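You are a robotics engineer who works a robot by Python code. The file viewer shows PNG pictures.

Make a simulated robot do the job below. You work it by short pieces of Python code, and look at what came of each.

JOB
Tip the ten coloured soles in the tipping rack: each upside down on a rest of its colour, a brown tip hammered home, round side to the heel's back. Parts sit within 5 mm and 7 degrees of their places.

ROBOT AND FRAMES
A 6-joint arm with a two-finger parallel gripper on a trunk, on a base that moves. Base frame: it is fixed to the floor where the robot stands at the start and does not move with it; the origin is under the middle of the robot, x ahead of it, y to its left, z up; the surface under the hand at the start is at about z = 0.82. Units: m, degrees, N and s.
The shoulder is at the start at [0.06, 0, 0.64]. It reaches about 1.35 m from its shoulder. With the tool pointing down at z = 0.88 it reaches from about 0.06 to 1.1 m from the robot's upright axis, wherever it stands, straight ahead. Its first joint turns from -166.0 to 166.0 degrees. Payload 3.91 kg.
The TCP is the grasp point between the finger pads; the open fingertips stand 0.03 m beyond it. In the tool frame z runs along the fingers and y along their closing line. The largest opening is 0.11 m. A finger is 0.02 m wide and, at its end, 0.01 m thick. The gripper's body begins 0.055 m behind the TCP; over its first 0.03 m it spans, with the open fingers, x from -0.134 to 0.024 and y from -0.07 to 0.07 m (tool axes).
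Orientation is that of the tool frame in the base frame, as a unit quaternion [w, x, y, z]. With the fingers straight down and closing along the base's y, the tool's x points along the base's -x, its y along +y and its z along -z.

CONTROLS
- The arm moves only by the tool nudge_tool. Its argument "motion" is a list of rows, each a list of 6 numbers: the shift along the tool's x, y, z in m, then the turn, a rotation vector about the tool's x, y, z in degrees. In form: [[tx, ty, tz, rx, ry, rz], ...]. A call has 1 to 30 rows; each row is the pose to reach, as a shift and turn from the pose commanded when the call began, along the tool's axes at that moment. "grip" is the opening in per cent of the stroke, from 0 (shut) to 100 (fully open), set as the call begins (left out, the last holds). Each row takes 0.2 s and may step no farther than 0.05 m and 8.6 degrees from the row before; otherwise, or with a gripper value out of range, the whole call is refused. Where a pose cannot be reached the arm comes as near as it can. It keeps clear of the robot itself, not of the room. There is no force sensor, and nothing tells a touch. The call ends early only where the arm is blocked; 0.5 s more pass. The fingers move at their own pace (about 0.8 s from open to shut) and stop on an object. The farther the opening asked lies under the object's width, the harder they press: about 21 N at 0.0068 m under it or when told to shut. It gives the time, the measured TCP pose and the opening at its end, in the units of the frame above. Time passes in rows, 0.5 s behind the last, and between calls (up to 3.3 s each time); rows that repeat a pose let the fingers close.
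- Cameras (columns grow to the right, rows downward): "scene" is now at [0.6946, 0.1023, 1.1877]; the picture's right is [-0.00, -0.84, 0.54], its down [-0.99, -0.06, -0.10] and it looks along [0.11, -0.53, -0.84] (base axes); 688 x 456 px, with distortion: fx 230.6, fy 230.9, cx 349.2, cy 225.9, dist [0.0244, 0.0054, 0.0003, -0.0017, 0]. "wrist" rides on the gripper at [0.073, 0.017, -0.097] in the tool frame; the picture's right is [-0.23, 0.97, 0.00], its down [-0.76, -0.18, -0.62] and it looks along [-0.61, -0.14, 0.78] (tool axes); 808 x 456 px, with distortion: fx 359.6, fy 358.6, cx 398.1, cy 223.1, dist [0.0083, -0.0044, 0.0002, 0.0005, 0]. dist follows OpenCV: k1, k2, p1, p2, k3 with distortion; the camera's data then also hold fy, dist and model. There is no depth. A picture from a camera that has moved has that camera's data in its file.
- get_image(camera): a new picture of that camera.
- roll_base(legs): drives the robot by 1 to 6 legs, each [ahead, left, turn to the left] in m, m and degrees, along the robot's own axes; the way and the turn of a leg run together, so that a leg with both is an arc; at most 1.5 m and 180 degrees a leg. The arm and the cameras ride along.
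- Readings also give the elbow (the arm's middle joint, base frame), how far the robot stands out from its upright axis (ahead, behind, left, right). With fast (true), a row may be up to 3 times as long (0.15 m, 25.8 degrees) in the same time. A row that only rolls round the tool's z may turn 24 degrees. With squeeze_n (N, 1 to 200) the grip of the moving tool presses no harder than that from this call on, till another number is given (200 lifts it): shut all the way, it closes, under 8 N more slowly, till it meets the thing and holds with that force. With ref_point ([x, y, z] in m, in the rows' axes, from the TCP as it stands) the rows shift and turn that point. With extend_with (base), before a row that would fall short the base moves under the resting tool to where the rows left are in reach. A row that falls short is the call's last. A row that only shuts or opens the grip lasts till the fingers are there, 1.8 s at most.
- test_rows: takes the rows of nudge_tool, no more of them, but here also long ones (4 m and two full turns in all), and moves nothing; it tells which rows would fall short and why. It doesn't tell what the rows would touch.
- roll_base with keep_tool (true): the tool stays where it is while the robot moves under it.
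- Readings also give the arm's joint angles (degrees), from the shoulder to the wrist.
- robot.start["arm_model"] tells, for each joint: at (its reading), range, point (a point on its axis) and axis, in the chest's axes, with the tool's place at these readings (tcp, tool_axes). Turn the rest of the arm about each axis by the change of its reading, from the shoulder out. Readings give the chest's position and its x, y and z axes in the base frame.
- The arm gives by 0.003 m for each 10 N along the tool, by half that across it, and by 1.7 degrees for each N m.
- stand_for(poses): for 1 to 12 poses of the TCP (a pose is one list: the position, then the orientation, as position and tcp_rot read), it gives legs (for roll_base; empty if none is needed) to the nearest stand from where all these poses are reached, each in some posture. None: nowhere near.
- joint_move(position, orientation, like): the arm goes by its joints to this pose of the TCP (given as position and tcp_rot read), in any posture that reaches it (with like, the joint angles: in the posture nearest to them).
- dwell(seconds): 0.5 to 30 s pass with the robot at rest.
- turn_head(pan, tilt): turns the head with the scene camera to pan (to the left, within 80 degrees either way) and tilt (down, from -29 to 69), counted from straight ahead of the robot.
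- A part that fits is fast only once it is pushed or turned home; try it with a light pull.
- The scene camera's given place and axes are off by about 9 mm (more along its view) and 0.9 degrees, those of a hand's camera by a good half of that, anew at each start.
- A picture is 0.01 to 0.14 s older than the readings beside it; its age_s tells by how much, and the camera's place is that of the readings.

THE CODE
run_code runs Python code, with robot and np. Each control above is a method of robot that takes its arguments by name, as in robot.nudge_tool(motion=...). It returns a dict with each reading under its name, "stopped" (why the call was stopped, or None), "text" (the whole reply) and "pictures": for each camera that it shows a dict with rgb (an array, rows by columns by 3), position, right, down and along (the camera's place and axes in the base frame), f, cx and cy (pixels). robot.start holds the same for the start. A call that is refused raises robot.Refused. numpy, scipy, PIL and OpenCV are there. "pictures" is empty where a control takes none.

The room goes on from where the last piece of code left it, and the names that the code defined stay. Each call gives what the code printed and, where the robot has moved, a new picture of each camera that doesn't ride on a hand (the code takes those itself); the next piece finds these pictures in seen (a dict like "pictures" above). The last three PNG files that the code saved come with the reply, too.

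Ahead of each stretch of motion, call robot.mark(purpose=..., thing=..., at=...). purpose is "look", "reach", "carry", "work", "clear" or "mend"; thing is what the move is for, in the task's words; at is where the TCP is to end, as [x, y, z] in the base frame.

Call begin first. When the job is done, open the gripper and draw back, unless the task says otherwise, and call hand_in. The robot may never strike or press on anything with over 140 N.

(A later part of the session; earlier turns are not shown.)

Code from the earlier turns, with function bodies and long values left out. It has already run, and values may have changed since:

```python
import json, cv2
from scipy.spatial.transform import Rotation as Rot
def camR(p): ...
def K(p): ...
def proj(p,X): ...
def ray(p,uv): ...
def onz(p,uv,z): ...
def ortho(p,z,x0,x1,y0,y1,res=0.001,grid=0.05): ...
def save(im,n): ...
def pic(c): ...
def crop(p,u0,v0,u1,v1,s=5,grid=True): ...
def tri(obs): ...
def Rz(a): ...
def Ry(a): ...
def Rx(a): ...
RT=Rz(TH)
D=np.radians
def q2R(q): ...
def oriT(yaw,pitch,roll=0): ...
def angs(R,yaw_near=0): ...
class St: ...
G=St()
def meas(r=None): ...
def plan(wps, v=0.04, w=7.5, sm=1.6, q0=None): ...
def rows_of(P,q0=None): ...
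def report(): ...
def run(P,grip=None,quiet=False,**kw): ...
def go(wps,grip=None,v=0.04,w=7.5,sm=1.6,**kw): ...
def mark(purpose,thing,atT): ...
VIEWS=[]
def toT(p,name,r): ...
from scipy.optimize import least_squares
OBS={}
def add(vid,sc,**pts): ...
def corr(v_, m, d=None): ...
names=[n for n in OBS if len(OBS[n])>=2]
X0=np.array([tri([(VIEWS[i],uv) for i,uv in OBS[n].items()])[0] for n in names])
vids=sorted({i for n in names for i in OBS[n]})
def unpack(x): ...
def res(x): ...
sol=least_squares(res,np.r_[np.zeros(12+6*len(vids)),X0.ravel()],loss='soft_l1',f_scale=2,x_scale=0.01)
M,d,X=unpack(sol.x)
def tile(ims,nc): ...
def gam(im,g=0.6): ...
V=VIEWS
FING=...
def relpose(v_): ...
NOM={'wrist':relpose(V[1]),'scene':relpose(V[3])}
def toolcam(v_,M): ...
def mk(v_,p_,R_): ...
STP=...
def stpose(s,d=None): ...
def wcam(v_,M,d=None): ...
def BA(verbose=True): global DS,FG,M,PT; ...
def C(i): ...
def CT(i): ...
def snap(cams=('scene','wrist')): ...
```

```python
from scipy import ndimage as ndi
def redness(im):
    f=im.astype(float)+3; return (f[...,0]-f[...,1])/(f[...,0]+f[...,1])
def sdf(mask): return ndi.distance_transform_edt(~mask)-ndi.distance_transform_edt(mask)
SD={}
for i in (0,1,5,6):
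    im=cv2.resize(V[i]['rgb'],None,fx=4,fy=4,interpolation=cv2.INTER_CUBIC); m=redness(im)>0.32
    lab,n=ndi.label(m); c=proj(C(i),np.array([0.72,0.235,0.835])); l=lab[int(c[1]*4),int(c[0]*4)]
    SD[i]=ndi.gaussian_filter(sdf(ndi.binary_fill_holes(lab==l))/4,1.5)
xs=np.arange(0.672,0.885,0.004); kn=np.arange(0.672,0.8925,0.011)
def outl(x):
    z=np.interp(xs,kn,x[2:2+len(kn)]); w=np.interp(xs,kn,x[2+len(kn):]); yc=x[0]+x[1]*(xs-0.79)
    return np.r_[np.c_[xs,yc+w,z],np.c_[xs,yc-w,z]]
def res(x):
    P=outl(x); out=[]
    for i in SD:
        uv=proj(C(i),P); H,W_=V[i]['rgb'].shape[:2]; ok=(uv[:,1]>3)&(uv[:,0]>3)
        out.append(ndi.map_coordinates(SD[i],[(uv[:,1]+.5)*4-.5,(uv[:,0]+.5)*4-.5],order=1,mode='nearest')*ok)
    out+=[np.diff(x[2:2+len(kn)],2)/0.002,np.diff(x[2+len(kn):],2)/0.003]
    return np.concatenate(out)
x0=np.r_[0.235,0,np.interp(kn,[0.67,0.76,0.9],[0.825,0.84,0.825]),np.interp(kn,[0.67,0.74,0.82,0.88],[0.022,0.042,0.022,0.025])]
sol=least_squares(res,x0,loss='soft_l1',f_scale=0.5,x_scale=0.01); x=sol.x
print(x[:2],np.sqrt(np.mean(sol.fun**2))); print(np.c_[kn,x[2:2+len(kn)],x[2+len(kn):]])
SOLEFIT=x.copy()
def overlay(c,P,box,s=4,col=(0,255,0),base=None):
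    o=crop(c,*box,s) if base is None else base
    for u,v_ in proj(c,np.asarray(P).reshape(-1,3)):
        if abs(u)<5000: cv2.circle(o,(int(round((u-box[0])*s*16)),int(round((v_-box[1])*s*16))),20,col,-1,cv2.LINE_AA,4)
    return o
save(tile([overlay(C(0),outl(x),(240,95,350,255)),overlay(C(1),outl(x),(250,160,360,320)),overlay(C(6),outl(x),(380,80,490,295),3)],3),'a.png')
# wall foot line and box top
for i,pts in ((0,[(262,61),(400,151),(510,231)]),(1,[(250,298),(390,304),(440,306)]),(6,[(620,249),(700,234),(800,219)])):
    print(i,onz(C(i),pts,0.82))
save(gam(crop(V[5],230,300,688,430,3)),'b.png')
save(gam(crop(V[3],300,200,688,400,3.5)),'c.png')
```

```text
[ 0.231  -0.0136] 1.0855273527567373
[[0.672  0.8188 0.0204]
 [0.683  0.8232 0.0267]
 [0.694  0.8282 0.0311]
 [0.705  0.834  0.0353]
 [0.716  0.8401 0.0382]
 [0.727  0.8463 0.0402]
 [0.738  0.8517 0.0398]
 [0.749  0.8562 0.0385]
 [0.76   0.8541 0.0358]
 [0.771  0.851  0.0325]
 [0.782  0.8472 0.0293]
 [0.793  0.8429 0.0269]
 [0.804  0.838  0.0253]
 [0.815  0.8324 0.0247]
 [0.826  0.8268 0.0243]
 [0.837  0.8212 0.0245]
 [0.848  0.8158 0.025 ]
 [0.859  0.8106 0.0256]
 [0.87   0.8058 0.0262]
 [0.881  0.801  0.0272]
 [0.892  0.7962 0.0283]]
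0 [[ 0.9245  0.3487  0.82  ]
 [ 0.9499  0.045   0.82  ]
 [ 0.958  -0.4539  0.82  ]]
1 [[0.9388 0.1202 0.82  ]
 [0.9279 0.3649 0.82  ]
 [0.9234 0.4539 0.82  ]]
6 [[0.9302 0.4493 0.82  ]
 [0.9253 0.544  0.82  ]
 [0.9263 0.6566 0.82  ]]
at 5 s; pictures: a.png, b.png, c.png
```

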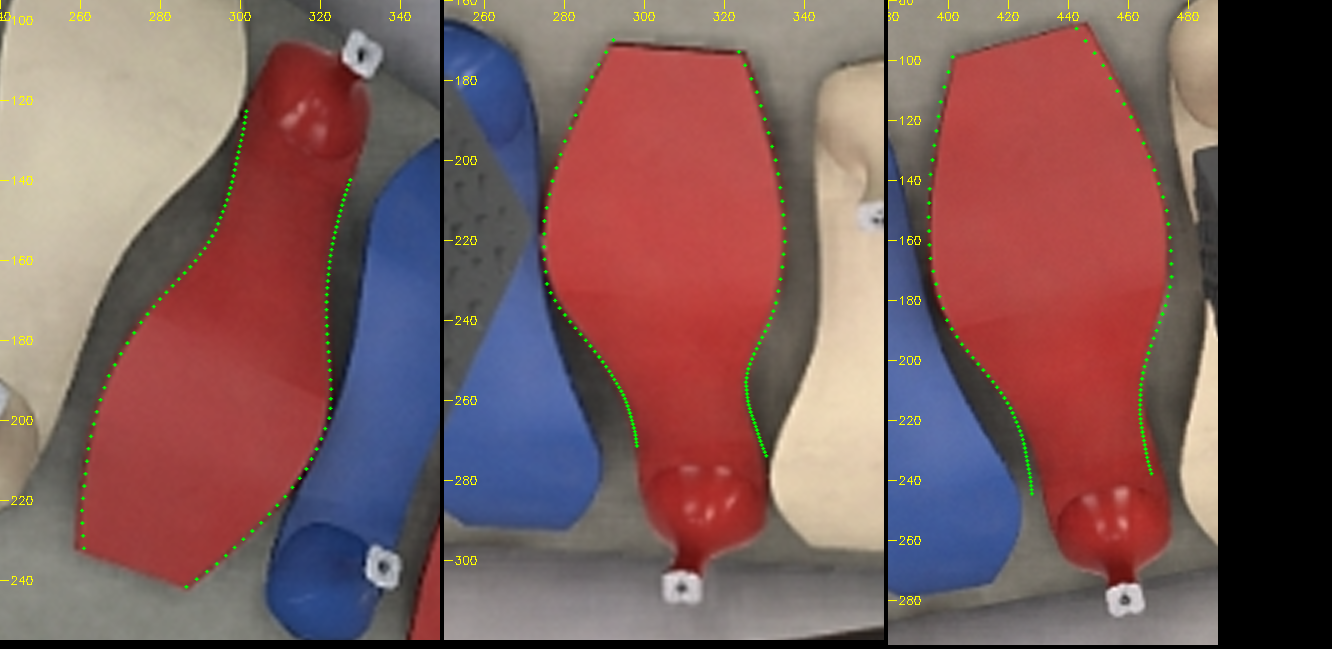

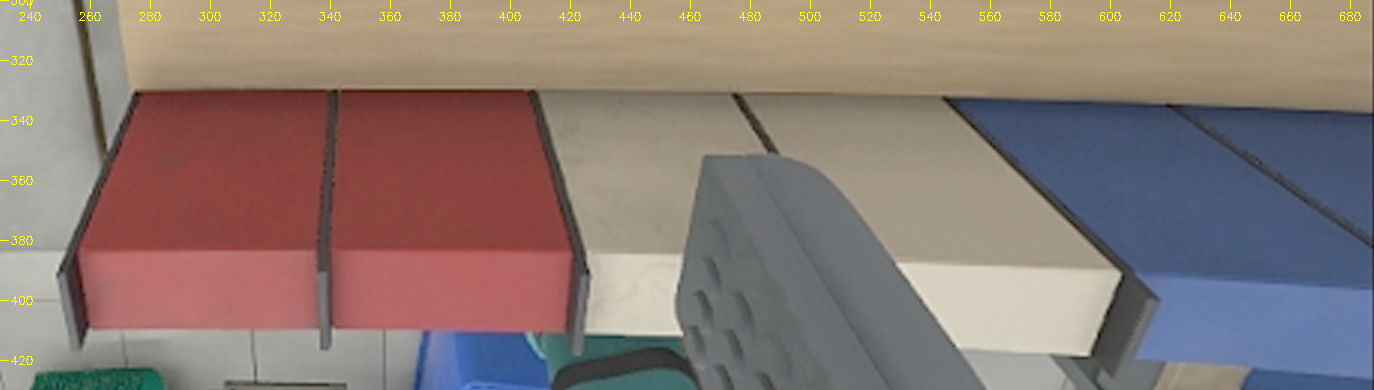

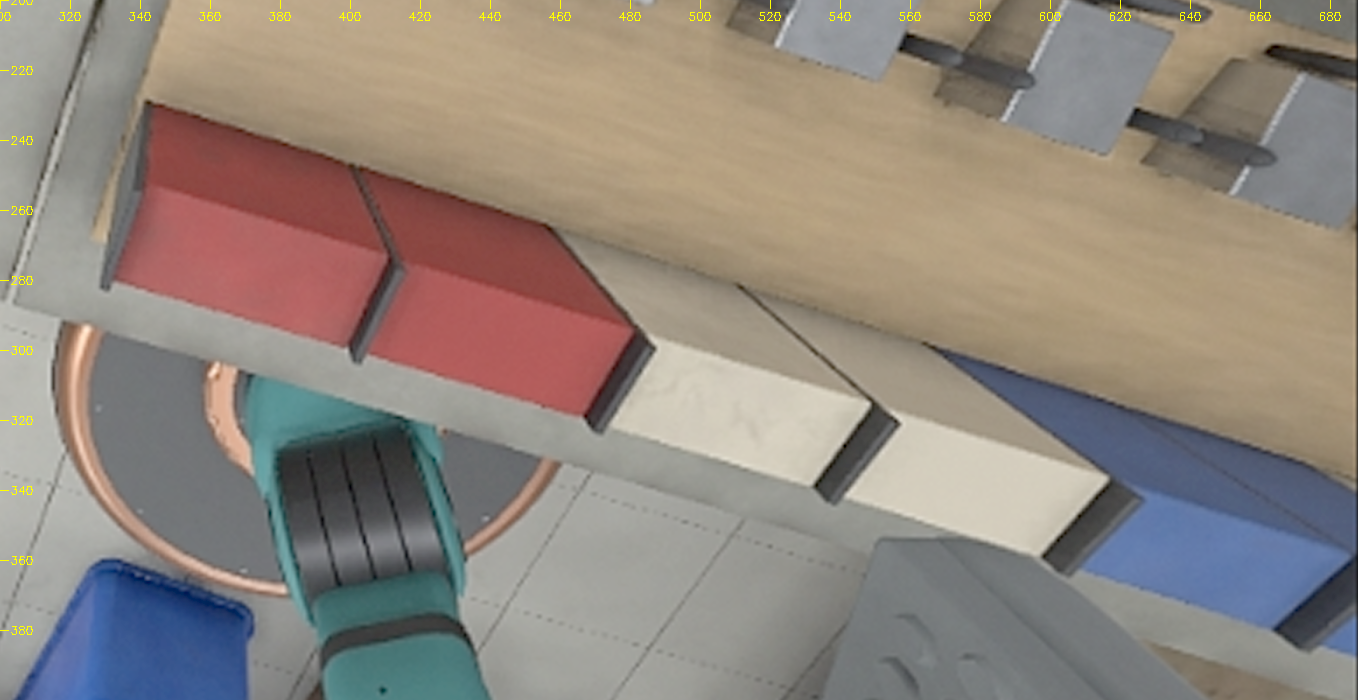

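```python
add(5,1,r2RF=(420,383.3),r2RB=(417.5,410.3),r1LF=(256.5,383),r1LB=(259.5,409),r2bot=(406.5,330),d2F=(424.5,390.5),d2B=(422,417.5),r4RF=(603.5,390),r4RB=(593,418.5),d1B=(338.3,416.3),d1F=(337.7,390),d4F=(615.5,399))
add(3,1,r2RF=(481,293),r2RB=(467,318.3),r1LB=(332.5,280.5),r2bot=(457.5,264),d2F=(486,299),d2B=(471,323),r4RF=(616.5,336.3),r4RB=(597.5,358.7),d1B=(402,303),d1F=(414.5,276),d4F=(625.5,341.7))
add(2,1,r2RF=(309.5,256.5),r2RB=(304.7,282.7),r1LF=(130,257),r1LB=(127.5,294.5),r2bot=(292,237),d2F=(313,259.3),d2B=(307,284.5),r4RF=(398.5,257),r4RB=(393.5,277),d1F=(239,259.5))
BA(False)
for n in sorted(PT):
    if n[0] in 'rd': print(n,PT[n])
def blueness(im):
    f=im.astype(float)+3; return (f[...,2]-f[...,0])/(f[...,0]+f[...,2])
def colmask(im,col):
    return redness(im)>0.32 if col=='r' else blueness(im)>0.3
SOL={2:('r',1),3:('b',-1),4:('r',1),7:('r',-1),8:('b',1)}
use={2:(0,1,5,6),3:(0,5,6),4:(0,5,6),7:(0,6),8:(0,)}
SD={}
for k,(col,sg) in SOL.items():
  for i in use[k]:
    im=cv2.resize(V[i]['rgb'],None,fx=4,fy=4,interpolation=cv2.INTER_CUBIC); m=colmask(im,col)
    lab,n=ndi.label(m); c=proj(C(i),np.array([0.73,0.3075-0.0735*(k-1),0.84 if sg>0 else 0.83])); l=lab[int(c[1]*4),int(c[0]*4)]
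    if l: SD[k,i]=ndi.gaussian_filter(sdf(ndi.binary_fill_holes(lab==l))/4,1.5)
    else: print('miss',k,i)
ss=np.arange(-0.119,0.085,0.003); kn=np.arange(-0.12,0.0925,0.01); nk=len(kn); ks=list(SOL)
def outl2(x,k,dz=0):
    j=ks.index(k); cx,cy,yw=x[2*nk+1+3*j:2*nk+4+3*j]; sg=SOL[k][1]
    z=np.interp(ss,kn,x[:nk])+dz; w=np.interp(ss,kn,x[nk:2*nk])
    P=np.r_[np.c_[ss*sg,w,z],np.c_[ss*sg,-w,z]]
    return P@Rz(yw).T+[cx,cy,0.82+0.008*(0.3-cy)+0.001]
def res(x):
    out=[]
    for (k,i),sd in SD.items():
        c=C(i); r_=[]
        for dz in (0,-x[2*nk]):
            uv=proj(c,outl2(x,k,dz)); ok=(uv[:,1]>3)&(uv[:,0]>3)
            r_.append(ndi.map_coordinates(sd,[(uv[:,1]+.5)*4-.5,(uv[:,0]+.5)*4-.5],order=1,mode='nearest')*ok)
        out.append(np.maximum(*r_))
    out+=[np.diff(x[:nk],2)/0.001,np.diff(x[nk:2*nk],2)/0.002,[(x[2*nk]-0.004)/0.001,(x[0]-0.004)/0.001],[(x[2*nk+1+3*j]-(0.790+0.012*(0.235-(0.3075-0.0735*(k-1)))))/0.0005 for j,k in enumerate(ks)]]
    return np.concatenate(out)
x0=np.r_[np.interp(kn,[-0.12,-0.04,0.07,0.1],[0.004,0.032,0.006,0.005]),np.interp(kn,[-0.12,-0.06,0.02,0.09],[0.022,0.04,0.023,0.025]),0.004,np.ravel([[0.79,0.3075-0.0735*(k-1),0.01] for k in ks])]
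sol=least_squares(res,x0,loss='cauchy',f_scale=0.7,x_scale=0.01); x=sol.x
print(np.c_[kn,x[:nk],x[nk:2*nk]],x[2*nk],x[2*nk+1:].reshape(-1,3)); SF=x.copy()
al=np.concatenate([outl2(x,k) for k in ks])
save(overlay(C(0),al,(240,95,500,320),5),'a.png'); save(overlay(C(6),al,(20,80,490,345),3),'b.png')
```

```text
rms 1.0905863624610683 finger [-0.4658  0.7449  0.2729]
scene [ 6.1895  8.9189 11.7324] [ 0.2216 -0.6975  0.0707]
wrist [ 0.9162 -1.3046  7.0136] [ 0.2214  0.0335 -0.2908]
0 [-0.03  0.1  -0.54] [-0.02  0.09  0.05]
1 [ 0.03 -0.1   0.54] [ 0.08 -0.03 -0.04]
d1B [0.3969 0.231  0.9253]
d1F [0.4351 0.2316 0.924 ]
d2B [0.3982 0.1399 0.9259]
d2F [0.4357 0.1399 0.9242]
d4F [ 0.4375 -0.0444  0.925 ]
r1LB [0.3953 0.3199 0.9176]
r1LF [0.4327 0.3206 0.915 ]
r2RB [0.3987 0.1424 0.9195]
r2RF [0.4372 0.143  0.9176]
r2bot [0.4369 0.1409 0.8442]
r4RB [ 0.3999 -0.0401  0.9202]
r4RF [ 0.4378 -0.0413  0.9174]
miss 4 6
[[-0.12    0.0014  0.0156]
 [-0.11    0.0097  0.0214]
 [-0.1     0.0138  0.0261]
 [-0.09    0.0176  0.0305]
 [-0.08    0.0197  0.035 ]
 [-0.07    0.0213  0.038 ]
 [-0.06    0.023   0.0398]
 [-0.05    0.025   0.0401]
 [-0.04    0.0268  0.039 ]
 [-0.03    0.0266  0.0365]
 [-0.02    0.0262  0.0332]
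 [-0.01    0.0237  0.03  ]
 [-0.      0.0209  0.0272]
 [ 0.01    0.0181  0.0247]
 [ 0.02    0.0152  0.0234]
 [ 0.03    0.0122  0.0228]
 [ 0.04    0.0095  0.0226]
 [ 0.05    0.0071  0.023 ]
 [ 0.06    0.0056  0.0232]
 [ 0.07    0.0044  0.0234]
 [ 0.08    0.0034  0.0239]
 [ 0.09    0.0023  0.0247]] 0.0040087117512758565 [[ 0.792   0.2314  0.0247]
 [ 0.7947  0.1602  0.0155]
 [ 0.7923  0.0851 -0.0127]
 [ 0.7943 -0.131   0.031 ]
 [ 0.7952 -0.2027 -0.0123]]
at 5 s; pictures: a.png, b.png
```

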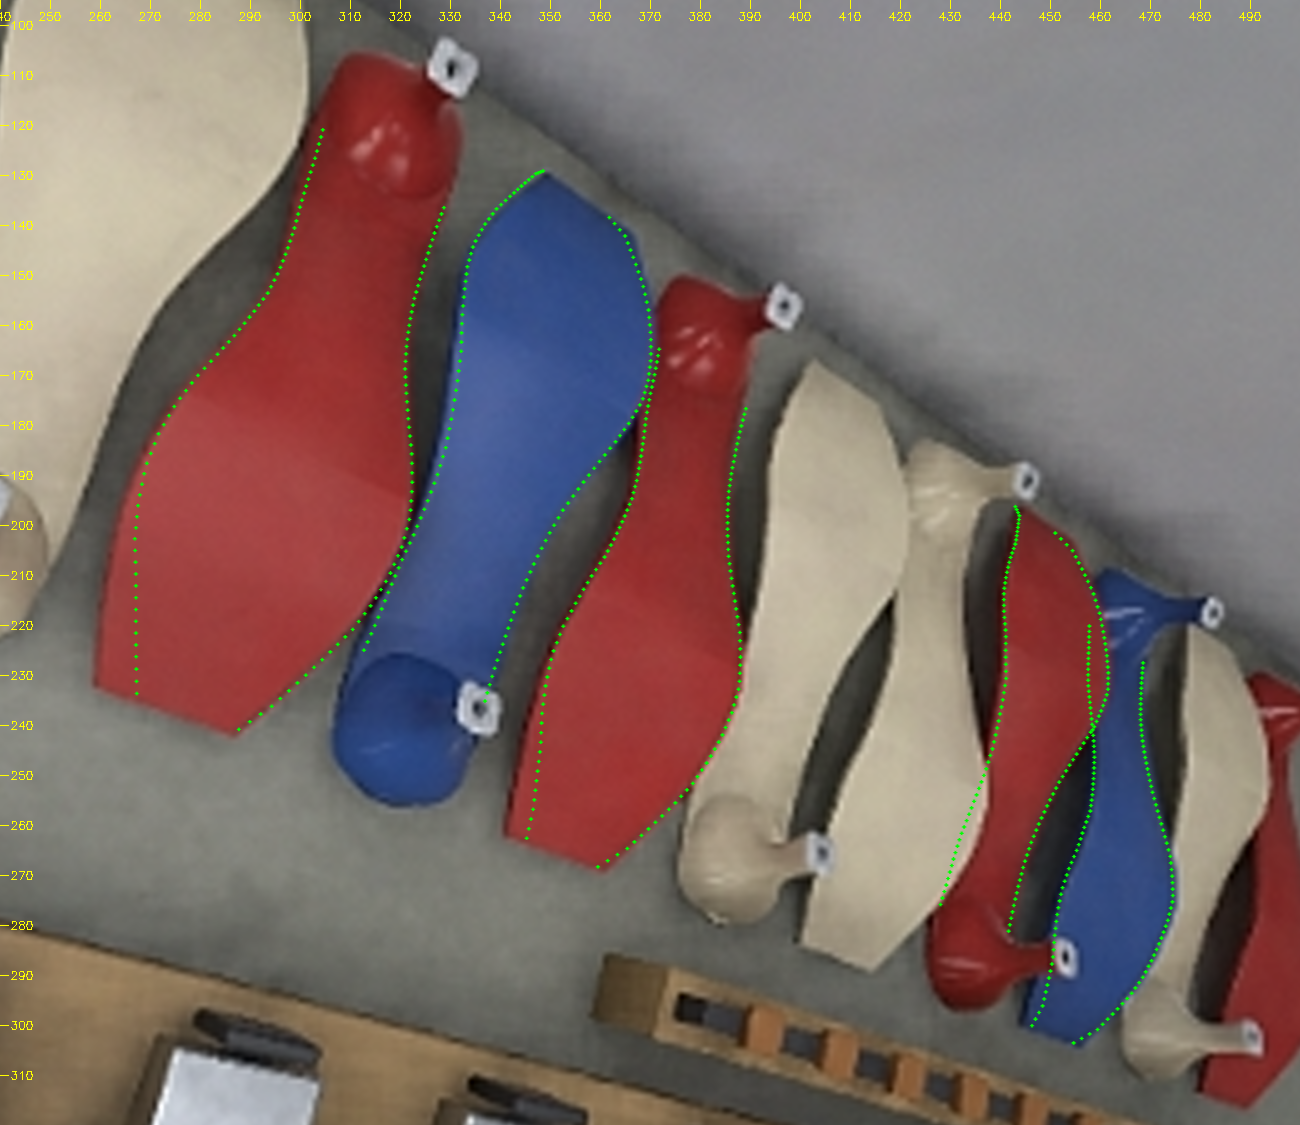

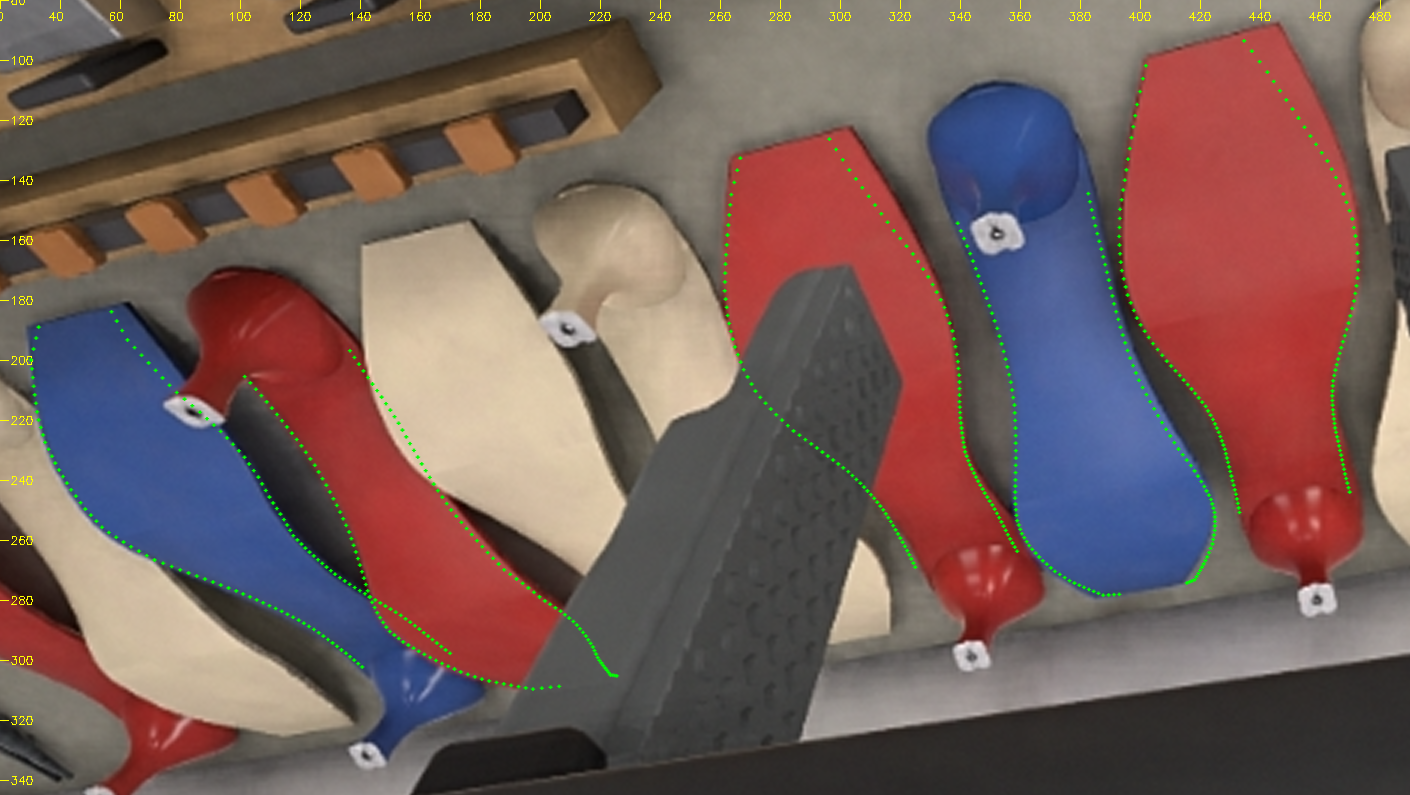

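```python
import itertools
def beige(im):
    f=im.astype(float)+3; return (f[...,0]-f[...,2])/(f[...,0]+f[...,2])
HAND={k:1 for k in ks}
def outl3(x,k,dz=0):
    j=ks.index(k); cx,cy,yw=x[3*nk+1+3*j:3*nk+4+3*j]; sg=SOL[k][1]
    z=np.interp(ss,kn,x[:nk])+dz; w=np.interp(ss,kn,x[nk:2*nk]); m=np.interp(ss,kn,x[2*nk:3*nk])*HAND[k]*sg
    P=np.r_[np.c_[ss*sg,m+w,z],np.c_[ss*sg,m-w,z]]
    return P@Rz(yw).T+[cx,cy,0.82+0.008*(0.3-cy)+0.001]
def res(x):
    out=[]
    for (k,i),sd in SD.items():
        c=CC[i]; r_=[]
        for dz in (0,-x[3*nk]):
            uv=proj(c,outl3(x,k,dz)); ok=(uv[:,1]>3)&(uv[:,0]>3)
            r_.append(ndi.map_coordinates(sd,[(uv[:,1]+.5)*4-.5,(uv[:,0]+.5)*4-.5],order=1,mode='nearest')*ok)
        out.append(np.maximum(*r_))
    out+=[np.diff(x[:nk],2)/0.0007,np.diff(x[nk:2*nk],2)/0.002,np.diff(x[2*nk:3*nk],2)/0.0005,x[3*nk-3:3*nk]/0.001,x[2*nk+6:2*nk+9]/0.005,[(x[3*nk]-0.004)/0.001,(x[0]-0.004)/0.001],[(x[3*nk+1+3*j]-(0.790+0.012*(0.235-(0.3075-0.0735*(k-1)))))/0.0005 for j,k in enumerate(ks)]]
    return np.concatenate(out)
CC={i:C(i) for i in range(7)}
x0=np.r_[np.interp(kn,[-0.12,-0.04,0.07,0.1],[0.004,0.028,0.006,0.005]),np.interp(kn,[-0.12,-0.09,-0.06,-0.04,0.015,0.09],[0.022,0.035,0.04,0.039,0.023,0.025]),np.interp(kn,[-0.12,-0.05,0.0,0.09],[0.002,0,-0.002,0]),0.004,np.ravel([[0.79,0.3075-0.0735*(k-1),0.01] for k in ks])]
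best=None
for h in itertools.product((1,-1),repeat=4):
    HAND.update(dict(zip(ks[1:],h)))
    sol=least_squares(res,x0,loss='soft_l1',f_scale=0.7,x_scale=0.01,max_nfev=12)
    print(h,round(sol.cost),end='; ')
    if best is None or sol.cost<best[0]: best=(sol.cost,h,sol.x)
HAND.update(dict(zip(ks[1:],best[1])))
sol=least_squares(res,best[2],loss='cauchy',f_scale=0.7,x_scale=0.01); x=sol.x
print(HAND); print(np.c_[kn,x[:nk],x[nk:2*nk],x[2*nk:3*nk]],x[3*nk],x[3*nk+1:].reshape(-1,3)); SF=x.copy()
al=np.concatenate([outl3(x,k) for k in ks])
save(overlay(C(0),al,(240,95,500,320),5),'a.png'); save(overlay(C(6),al,(20,80,490,345),3),'b.png'); save(overlay(C(5),al,(200,0,688,170),3),'c.png')
```

```text
(1, 1, 1, 1) 669; (1, 1, 1, -1) 674; (1, 1, -1, 1) 806; (1, 1, -1, -1) 812; (1, -1, 1, 1) 820; (1, -1, 1, -1) 864; (1, -1, -1, 1) 980; (1, -1, -1, -1) 952; (-1, 1, 1, 1) 836; (-1, 1, 1, -1) 867; (-1, 1, -1, 1) 890; (-1, 1, -1, -1) 909; (-1, -1, 1, 1) 981; (-1, -1, 1, -1) 983; (-1, -1, -1, 1) 1049; (-1, -1, -1, -1) 1045; {2: 1, 3: 1, 4: 1, 7: 1, 8: 1}
[[-0.12    0.0036  0.0212  0.0139]
 [-0.11    0.0074  0.0261  0.0125]
 [-0.1     0.0112  0.0301  0.0111]
 [-0.09    0.0149  0.034   0.0098]
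 [-0.08    0.0182  0.0371  0.0085]
 [-0.07    0.0205  0.0393  0.0072]
 [-0.06    0.0226  0.0408  0.006 ]
 [-0.05    0.0245  0.0408  0.005 ]
 [-0.04    0.0263  0.0393  0.0044]
 [-0.03    0.0267  0.037   0.0038]
 [-0.02    0.0253  0.0338  0.0032]
 [-0.01    0.0232  0.0303  0.0026]
 [-0.      0.0211  0.0275  0.0019]
 [ 0.01    0.019   0.0249  0.0015]
 [ 0.02    0.0169  0.0233  0.0013]
 [ 0.03    0.0142  0.0229  0.0011]
 [ 0.04    0.0116  0.023   0.0009]
 [ 0.05    0.0091  0.0235  0.0008]
 [ 0.06    0.0072  0.0239  0.0006]
 [ 0.07    0.0059  0.0245  0.0002]
 [ 0.08    0.0046  0.0256 -0.0001]
 [ 0.09    0.0033  0.0264 -0.0004]] 0.0020980738422182767 [[ 0.7914  0.2294  0.0778]
 [ 0.7898  0.1638  0.0539]
 [ 0.7918  0.0841  0.0694]
 [ 0.791  -0.1267  0.0467]
 [ 0.7925 -0.2039  0.0635]]
at 5 s; pictures: a.png, b.png, c.png
```

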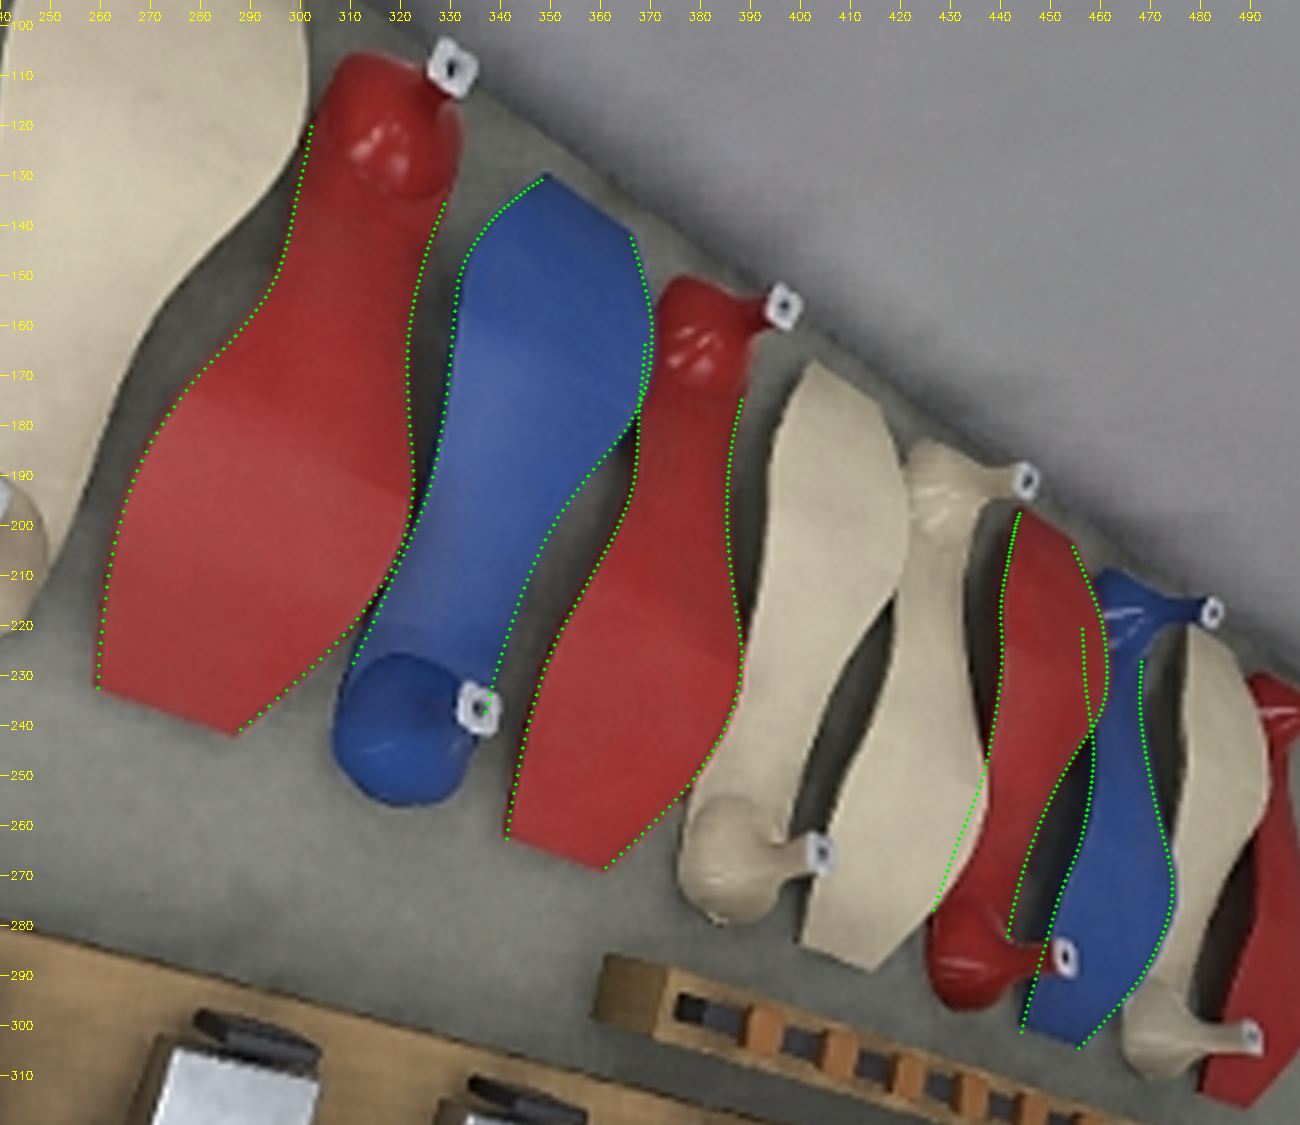

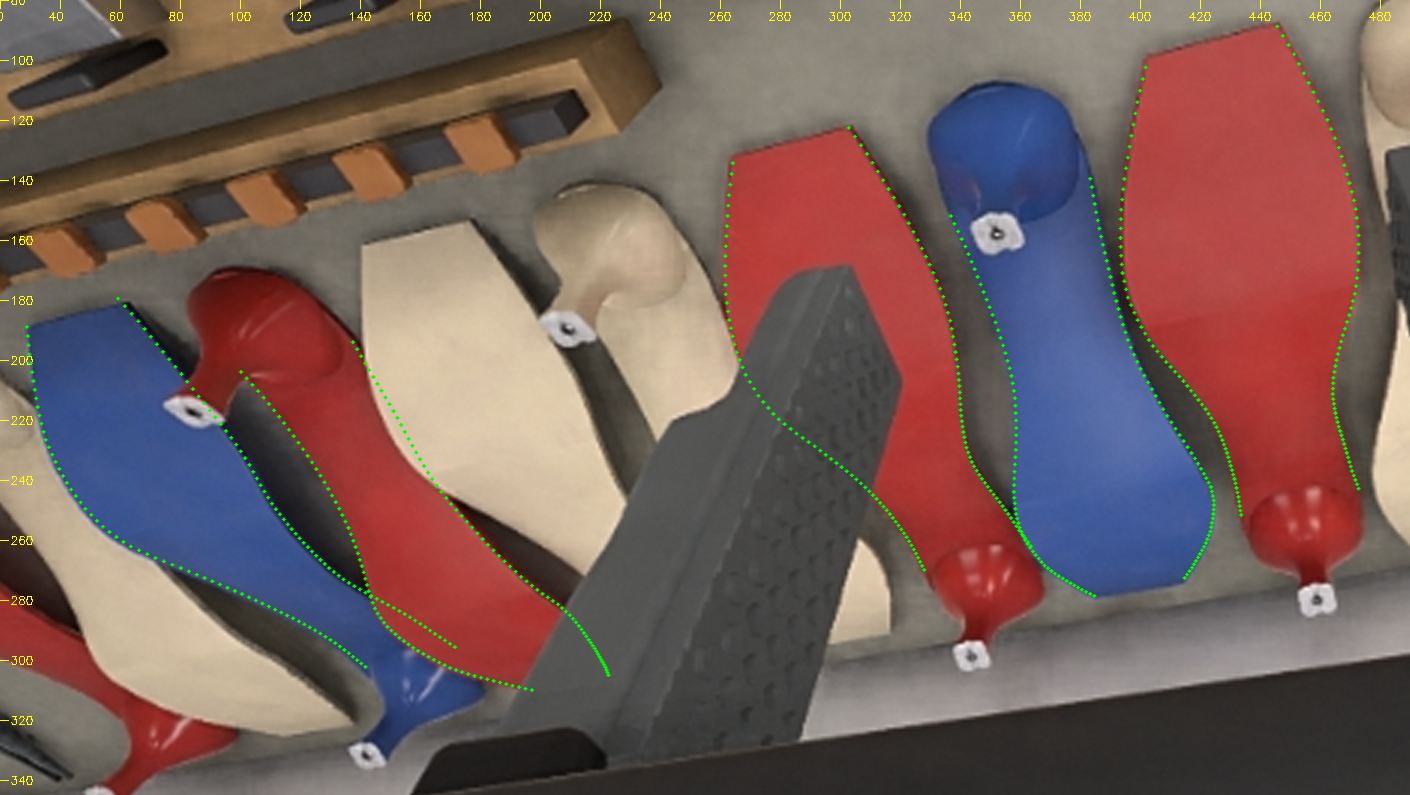

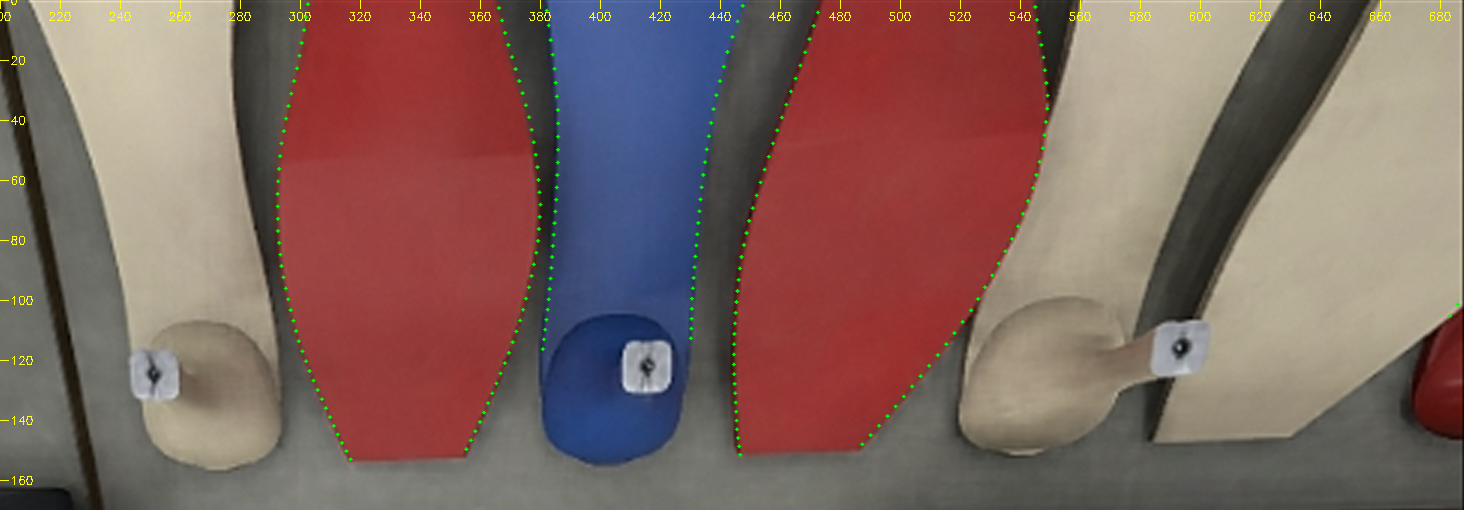

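```python
def zt(yaw,pitch,roll=0): return oriT(yaw,pitch,roll)[:,2]
def tcp_for(P,yaw,pitch,ztool,roll=0,off=(0,0)):
    # TCP pose such that point P has tool coordinates (off, ztool)
    return np.r_[np.array(P)-oriT(yaw,pitch,roll)@np.r_[off,ztool],yaw,pitch,roll]
def big(v_,s=2): return cv2.resize(v_['rgb'],None,fx=s,fy=s,interpolation=cv2.INTER_CUBIC)
pre=tcp_for(PT['h1'],0.8,12,0.062)
mark('reach','beige sole',pre)
go([pre+[-0.008,0,0.035,0,0,0],pre],grip=0.04)
s,w=snap(); print(s['id'],w['id'])
save(big(s),'a.png'); save(big(w,1.7),'b.png')
print(proj(C(s),PT['h1']),proj(C(w),PT['h1']))
```

```text
t 7.2 at [0.6802 0.3062 0.9332] [ 0.6 12.1  0.1] err mm [-2.5  0.5  0.6] deg [-0.2  0.1  0.1] grip 0.0402 j [-7.2, 5.4, 0.0, 98.8, -5.6, 64.8, 27.5] stop None
7 8
[342.1186 294.6155] [395.6408 140.2123]
at 7 s; pictures: scene, a.png, b.png
```

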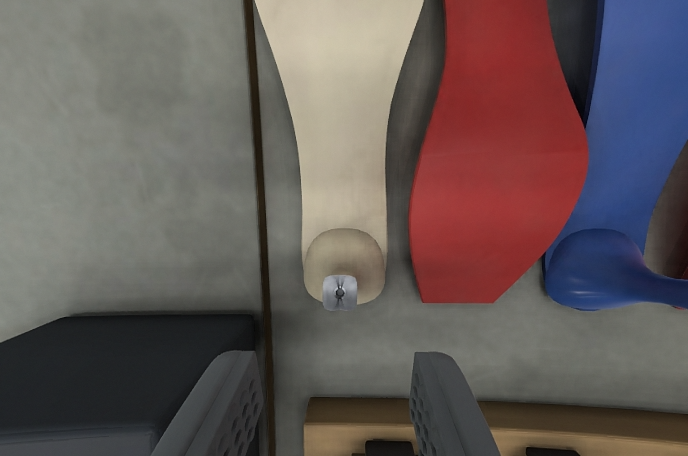

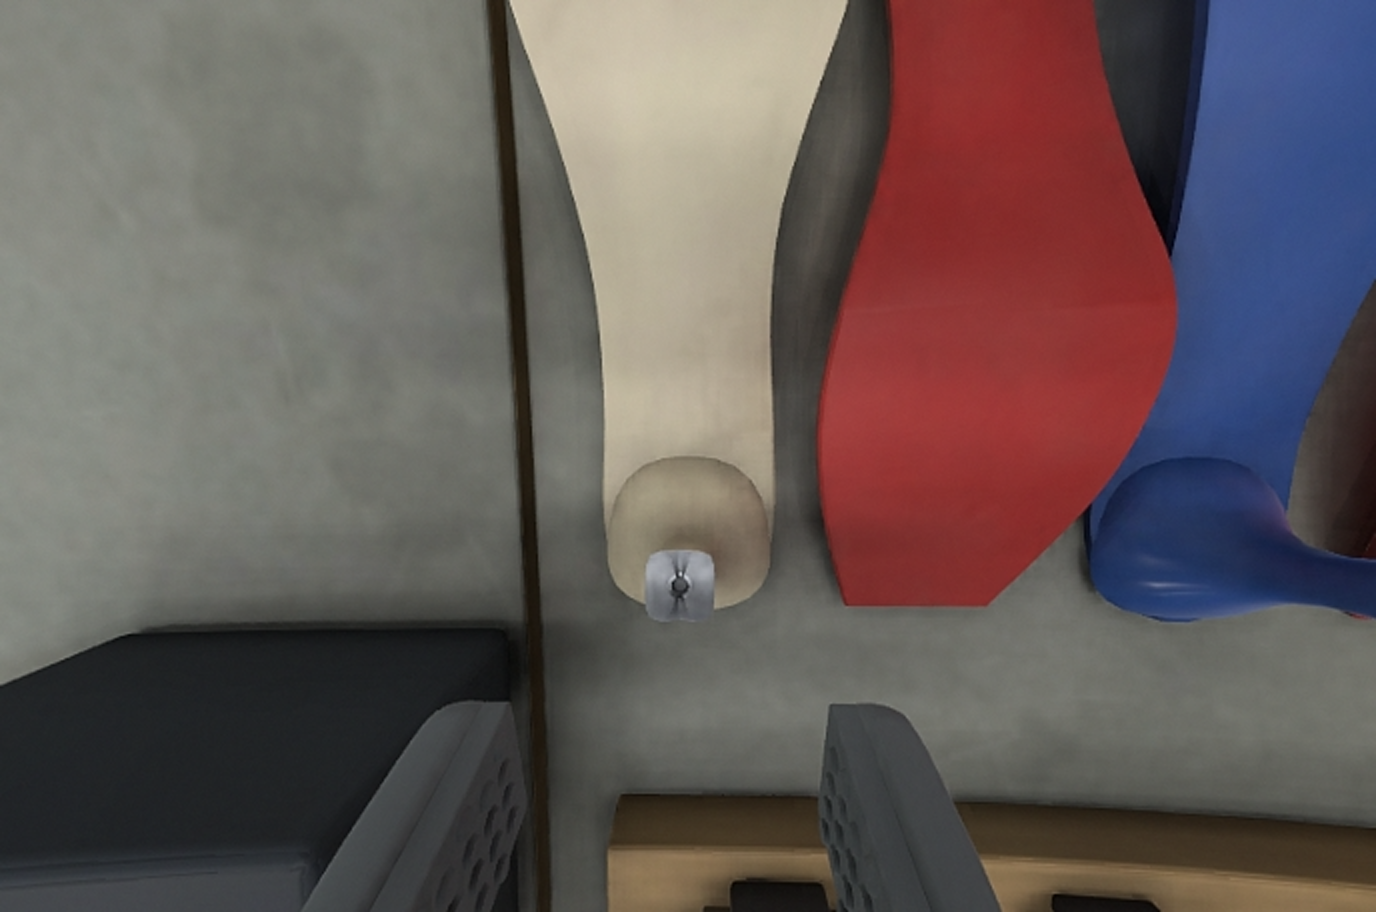

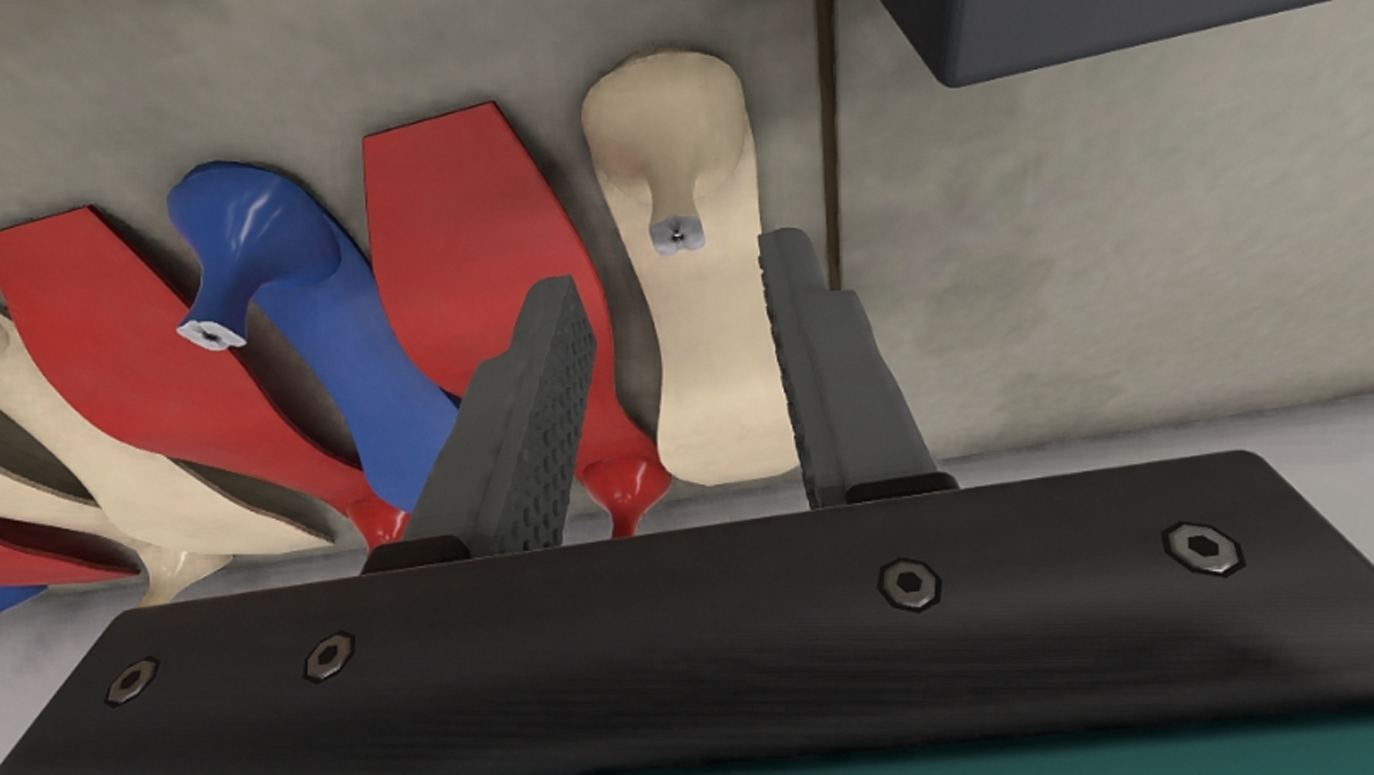

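```python
def patches(vid,pts,r=16,s=8,nc=5):
    c=C(vid); ims=[]
    for n,P in pts.items():
        u,v_=proj(c,P) if len(P)==3 else P
        if not(0<u<c['rgb'].shape[1] and 0<v_<c['rgb'].shape[0]): continue
        u0,v0=int(round(u))-r,int(round(v_))-r
        o=crop(c,u0,v0,u0+2*r,v0+2*r,s,grid=False)
        for g in range(-(-u0//5)*5,u0+2*r,5):
            x_=int((g-u0)*s); cv2.line(o,(x_,0),(x_,6),(255,255,0),1)
            if g%10==0: cv2.putText(o,str(g),(x_-12,18),0,0.38,(255,255,0),1)
        for g in range(-(-v0//5)*5,v0+2*r,5):
            x_=int((g-v0)*s); cv2.line(o,(0,x_),(6,x_),(255,255,0),1)
            if g%10==0: cv2.putText(o,str(g),(8,x_+4),0,0.38,(255,255,0),1)
        cv2.drawMarker(o,(int((u-u0)*s),int((v_-v0)*s)),(0,255,0),0,7,1)
        cv2.putText(o,'%s %d (%.1f,%.1f)'%(n,c['id'],u,v_),(30,2*r*s-6),0,0.45,(0,255,255),1); ims.append(o)
    return ims
sel={n:PT[n] for n in ('h1','h3','t2L','t2R','t4L')}
save(tile(patches(7,sel,22,8)+patches(8,sel,22,8),4),'a.png')
for i in (7,8): print(relpose(V[i])[0])
```

```text
[-0.0734  0.0001 -0.0249]
[ 0.0718  0.0155 -0.0984]
at 7 s; pictures: a.png
```

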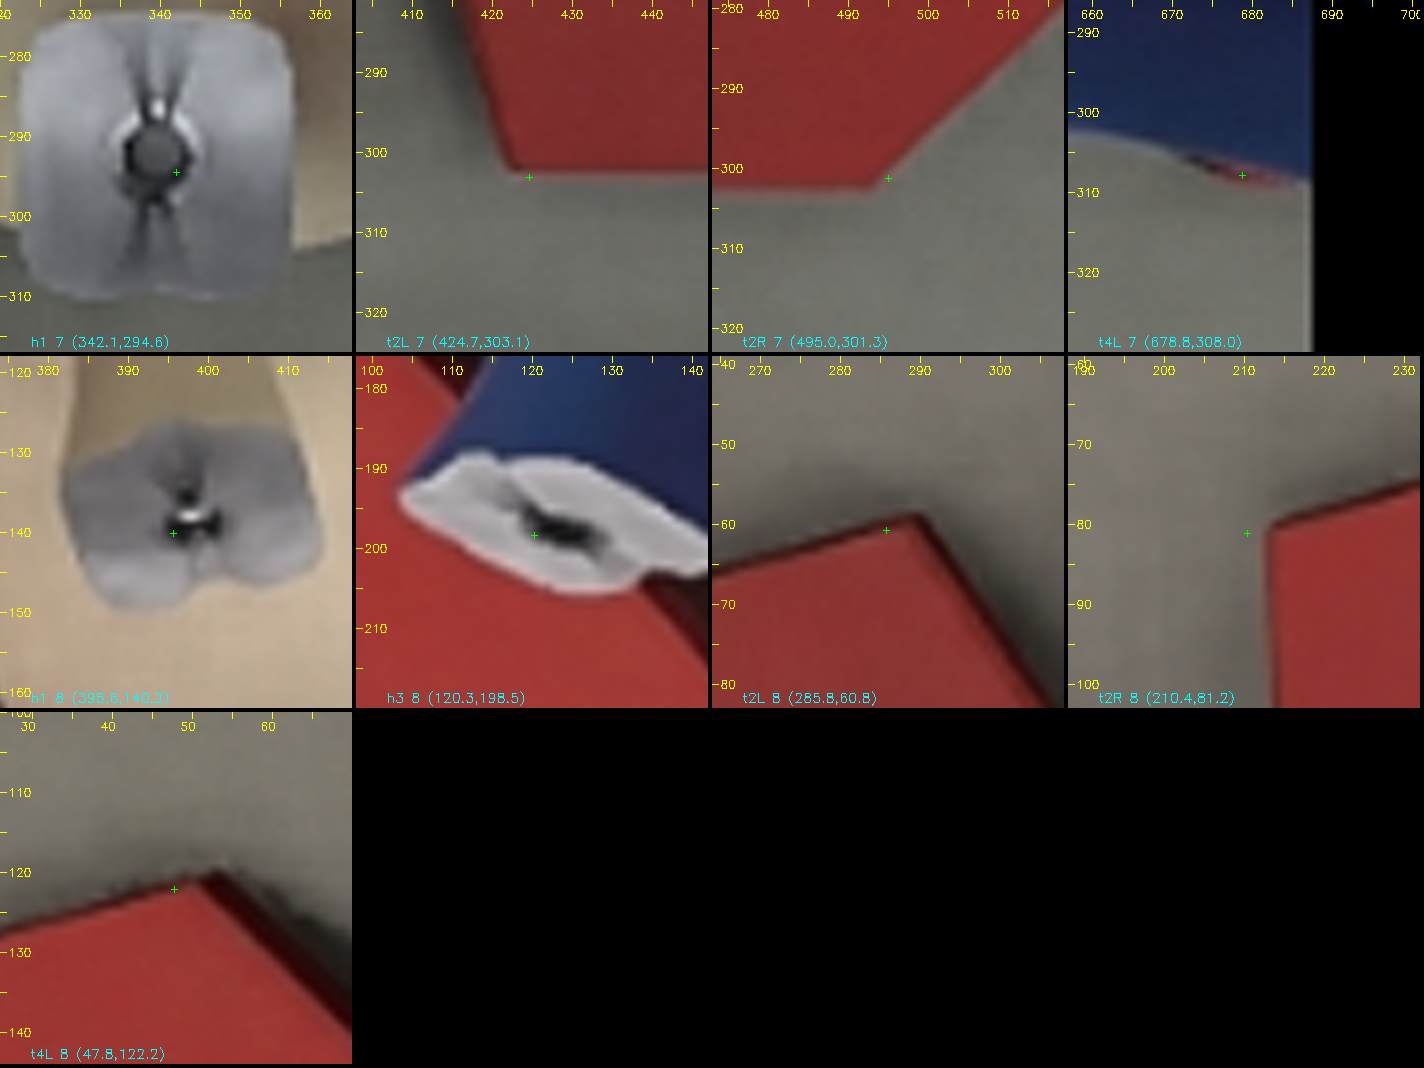

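```python
add(7,1,h1=(339.5,292.5),t2L=(422.3,302.3),t2R=(493.3,302.5))
add(8,1,h1=(398,138.3),h3=(124,197.6),t2L=(288.8,60.2),t2R=(212.8,81.3),t4L=(51,121))
STP[2]=((STP[2][0]+G.q[:3])/2,STP[2][1])
BA(False)
for n in sorted(PT):
    if n[0] in 'aht': print(n,PT[n],end=' | ')
print()
print('heel in tool',tri([(CT(7),(339.5,292.5)),(CT(8),(398,138.3))]))
print('from readings', V[7]['position']-V[7]['tR']@NOM['scene'][0],V[8]['position']-V[8]['tR']@NOM['wrist'][0],V[7]['tp'],G.q)
def test(wps,q0=None):
    P=np.array([w_[:6] for w_ in wps],float)
    r=robot.test_rows(motion=rows_of(P)); print(r['text'])
test([[0.68,0.3,1.03,0,0,0],[0.62,0.2,1.03,90,0,0],[0.56,0.095,1.03,170,0,0],[0.56,0.095,0.93,180.8,0,0]])
```

```text
rms 1.0788412652172088 finger [-0.437   0.8925  0.7241]
scene [ 6.1878  8.6763 11.9264] [ 0.2629 -0.6926  0.0663]
wrist [ 0.842  -1.6041  6.8315] [ 0.1787  0.0552 -0.2889]
0 [ 0.01  0.36 -0.64] [0.02 0.06 0.07]
1 [ 0.5  -0.03  0.33] [ 0.14 -0.07 -0.01]
2 [-0.52 -0.32  0.24] [-0.04  0.02 -0.03]
a1FL [0.5838 0.3001 0.8585] | a1FR [0.5845 0.2571 0.8583] | a1NL [0.5368 0.2994 0.8672] | a1NR [0.5378 0.2564 0.868 ] | a2FL [0.584  0.2094 0.8611] | a2FR [0.5843 0.1666 0.862 ] | a2NL [0.538  0.2077 0.8684] | a2NR [0.539  0.1655 0.8697] | a3FL [0.5842 0.1196 0.8647] | a3FR [0.5866 0.0744 0.8605] | a3NL [0.5395 0.1161 0.8694] | a3NR [0.5403 0.074  0.8704] | a4NL [0.5404 0.0248 0.8702] | a4NR [ 0.5418 -0.0168  0.8714] | a5NL [ 0.5419 -0.0652  0.8719] | a5NR [ 0.5424 -0.1083  0.8716] | h1 [0.6968 0.3065 0.8701] | h10 [ 0.8924 -0.3506  0.8742] | h2 [0.8883 0.2359 0.8698] | h3 [0.6984 0.1595 0.8708] | h4 [0.8887 0.0886 0.8717] | h5 [0.6993 0.0126 0.8733] | h7 [ 0.7012 -0.1327  0.8731] | h8 [ 0.8896 -0.203   0.8745] | t2L [0.6704 0.2568 0.8231] | t2R [0.6715 0.2133 0.8234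] | t4L [0.6724 0.1113 0.8229] | t4R [0.6733 0.0674 0.8234] | t6L [ 0.6737 -0.0306  0.8278] | t6R [ 0.6738 -0.0744  0.8278] | 
heel in tool (array([-0.0023,  0.0006,  0.0651]), [array([0.1, 0. ]), array([ 0.1, -0. ])])
from readings [0.6802 0.3048 0.9338] [0.6801 0.3043 0.9343] [0.6802 0.3062 0.9332] [ 0.6827  0.3057  0.9326  0.8    12.      0.    ]
would fall short: row 4 (row 4: joint 6 at its end (1 is at the shoulder); short by 0.005 m and 17.0 degrees; another posture of the arm reaches the last pose; with extend_with the robot looks for a place from which the rows are in reach)
at 7 s; pictures: scene
```

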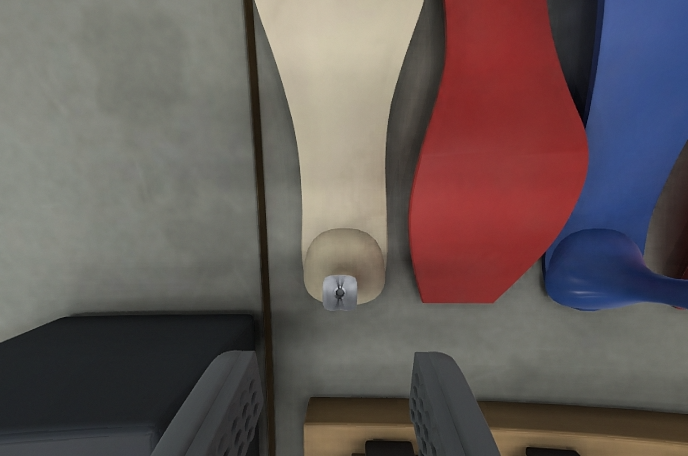

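```python
for fin in ([0.56,0.095,0.93,179.5,0,0],[0.56,0.095,0.93,177,0,0],[0.56,0.095,0.93,170,0,0],[0.56,0.095,0.93,180.8,-12,0],[0.56,0.095,0.93,180.8,12,0]):
    print(fin); test([[0.68,0.3,1.03,0,0,0],[0.62,0.2,1.03,90,0,0],[0.56,0.095,1.03,165,0,0],fin])
AM=robot.start['arm_model']; CH=np.array(robot.start['chest position']); CA=np.array(robot.start['chest axes']).T
def fk(j):
    T=np.eye(4)
    for k in range(7):
        ax=np.array(AM['axis'][k]); 
        if np.linalg.norm(ax)<0.5: continue
        R_=Rot.from_rotvec(ax/np.linalg.norm(ax)*D(j[k]-AM['at'][k])).as_matrix(); p_=np.array(AM['point'][k]); A=np.eye(4); A[:3,:3]=R_; A[:3,3]=p_-R_@p_; T=T@A
    P=T[:3,:3]@AM['tcp']+T[:3,3]; R_=T[:3,:3]@np.array(AM['tool_axes']).T
    return RT.T@(CH+CA@P), RT.T@CA@R_
def ik(q,j0):
    Rd=oriT(*q[3:6])
    def f(j):
        p_,R_=fk(j); return np.r_[(p_-q[:3])*100,Rot.from_matrix(Rd.T@R_).as_rotvec()*30]
    s=least_squares(f,np.array(j0,float)); return s.x,np.abs(s.fun).max()
def jpath(P):
    j=np.array(G.last['joint angles'],float); out=[]
    for q in P: j,e=ik(np.array(q),j); out.append(np.r_[j,e])
    return np.array(out)
print(fk(G.last['joint angles'])[0],meas()[0])
print(jpath([[0.68,0.3,1.03,0,0,0],[0.62,0.2,1.03,90,0,0],[0.56,0.095,1.03,165,0,0],[0.56,0.095,0.93,180.8,0,0],[0.56,0.095,0.93,180.8,-12,0],[0.56,0.095,0.93,180.8,12,0]]).round(1))
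```

```text
[0.56, 0.095, 0.93, 179.5, 0, 0]
every row is in reach
[0.56, 0.095, 0.93, 177, 0, 0]
every row is in reach
[0.56, 0.095, 0.93, 170, 0, 0]
every row is in reach
[0.56, 0.095, 0.93, 180.8, -12, 0]
would fall short: row 4 (row 4: joint 6 at its end (1 is at the shoulder); short by 0.005 m and 17.0 degrees; another posture of the arm reaches the last pose; with extend_with the robot looks for a place from which the rows are in reach)
[0.56, 0.095, 0.93, 180.8, 12, 0]
would fall short: row 4 (row 4: joint 6 at its end (1 is at the shoulder); short by 0.005 m and 16.0 degrees; another posture of the arm reaches the last pose; with extend_with the robot looks for a place from which the rows are in reach)
[0.6781 0.3049 0.9357] [0.6802 0.3062 0.9332]
[[  -5.2    8.6    0.    84.6    0.    86.8   24.2    0. ]
 [   1.2   -0.4   -0.    95.     0.    85.4  -72.2    0. ]
 [  10.5   -8.4   -0.   103.     0.    85.4 -156.5    0. ]
 [  10.5   -7.5   -0.   112.7    0.    74.8 -172.3    0. ]
 [   9.8  -11.6   -0.   116.8   -2.    62.9 -170.9    0. ]
 [  11.1   -3.4   -0.   109.1    1.5   86.2 -173.1    0. ]]
at 7 s; pictures: scene
```

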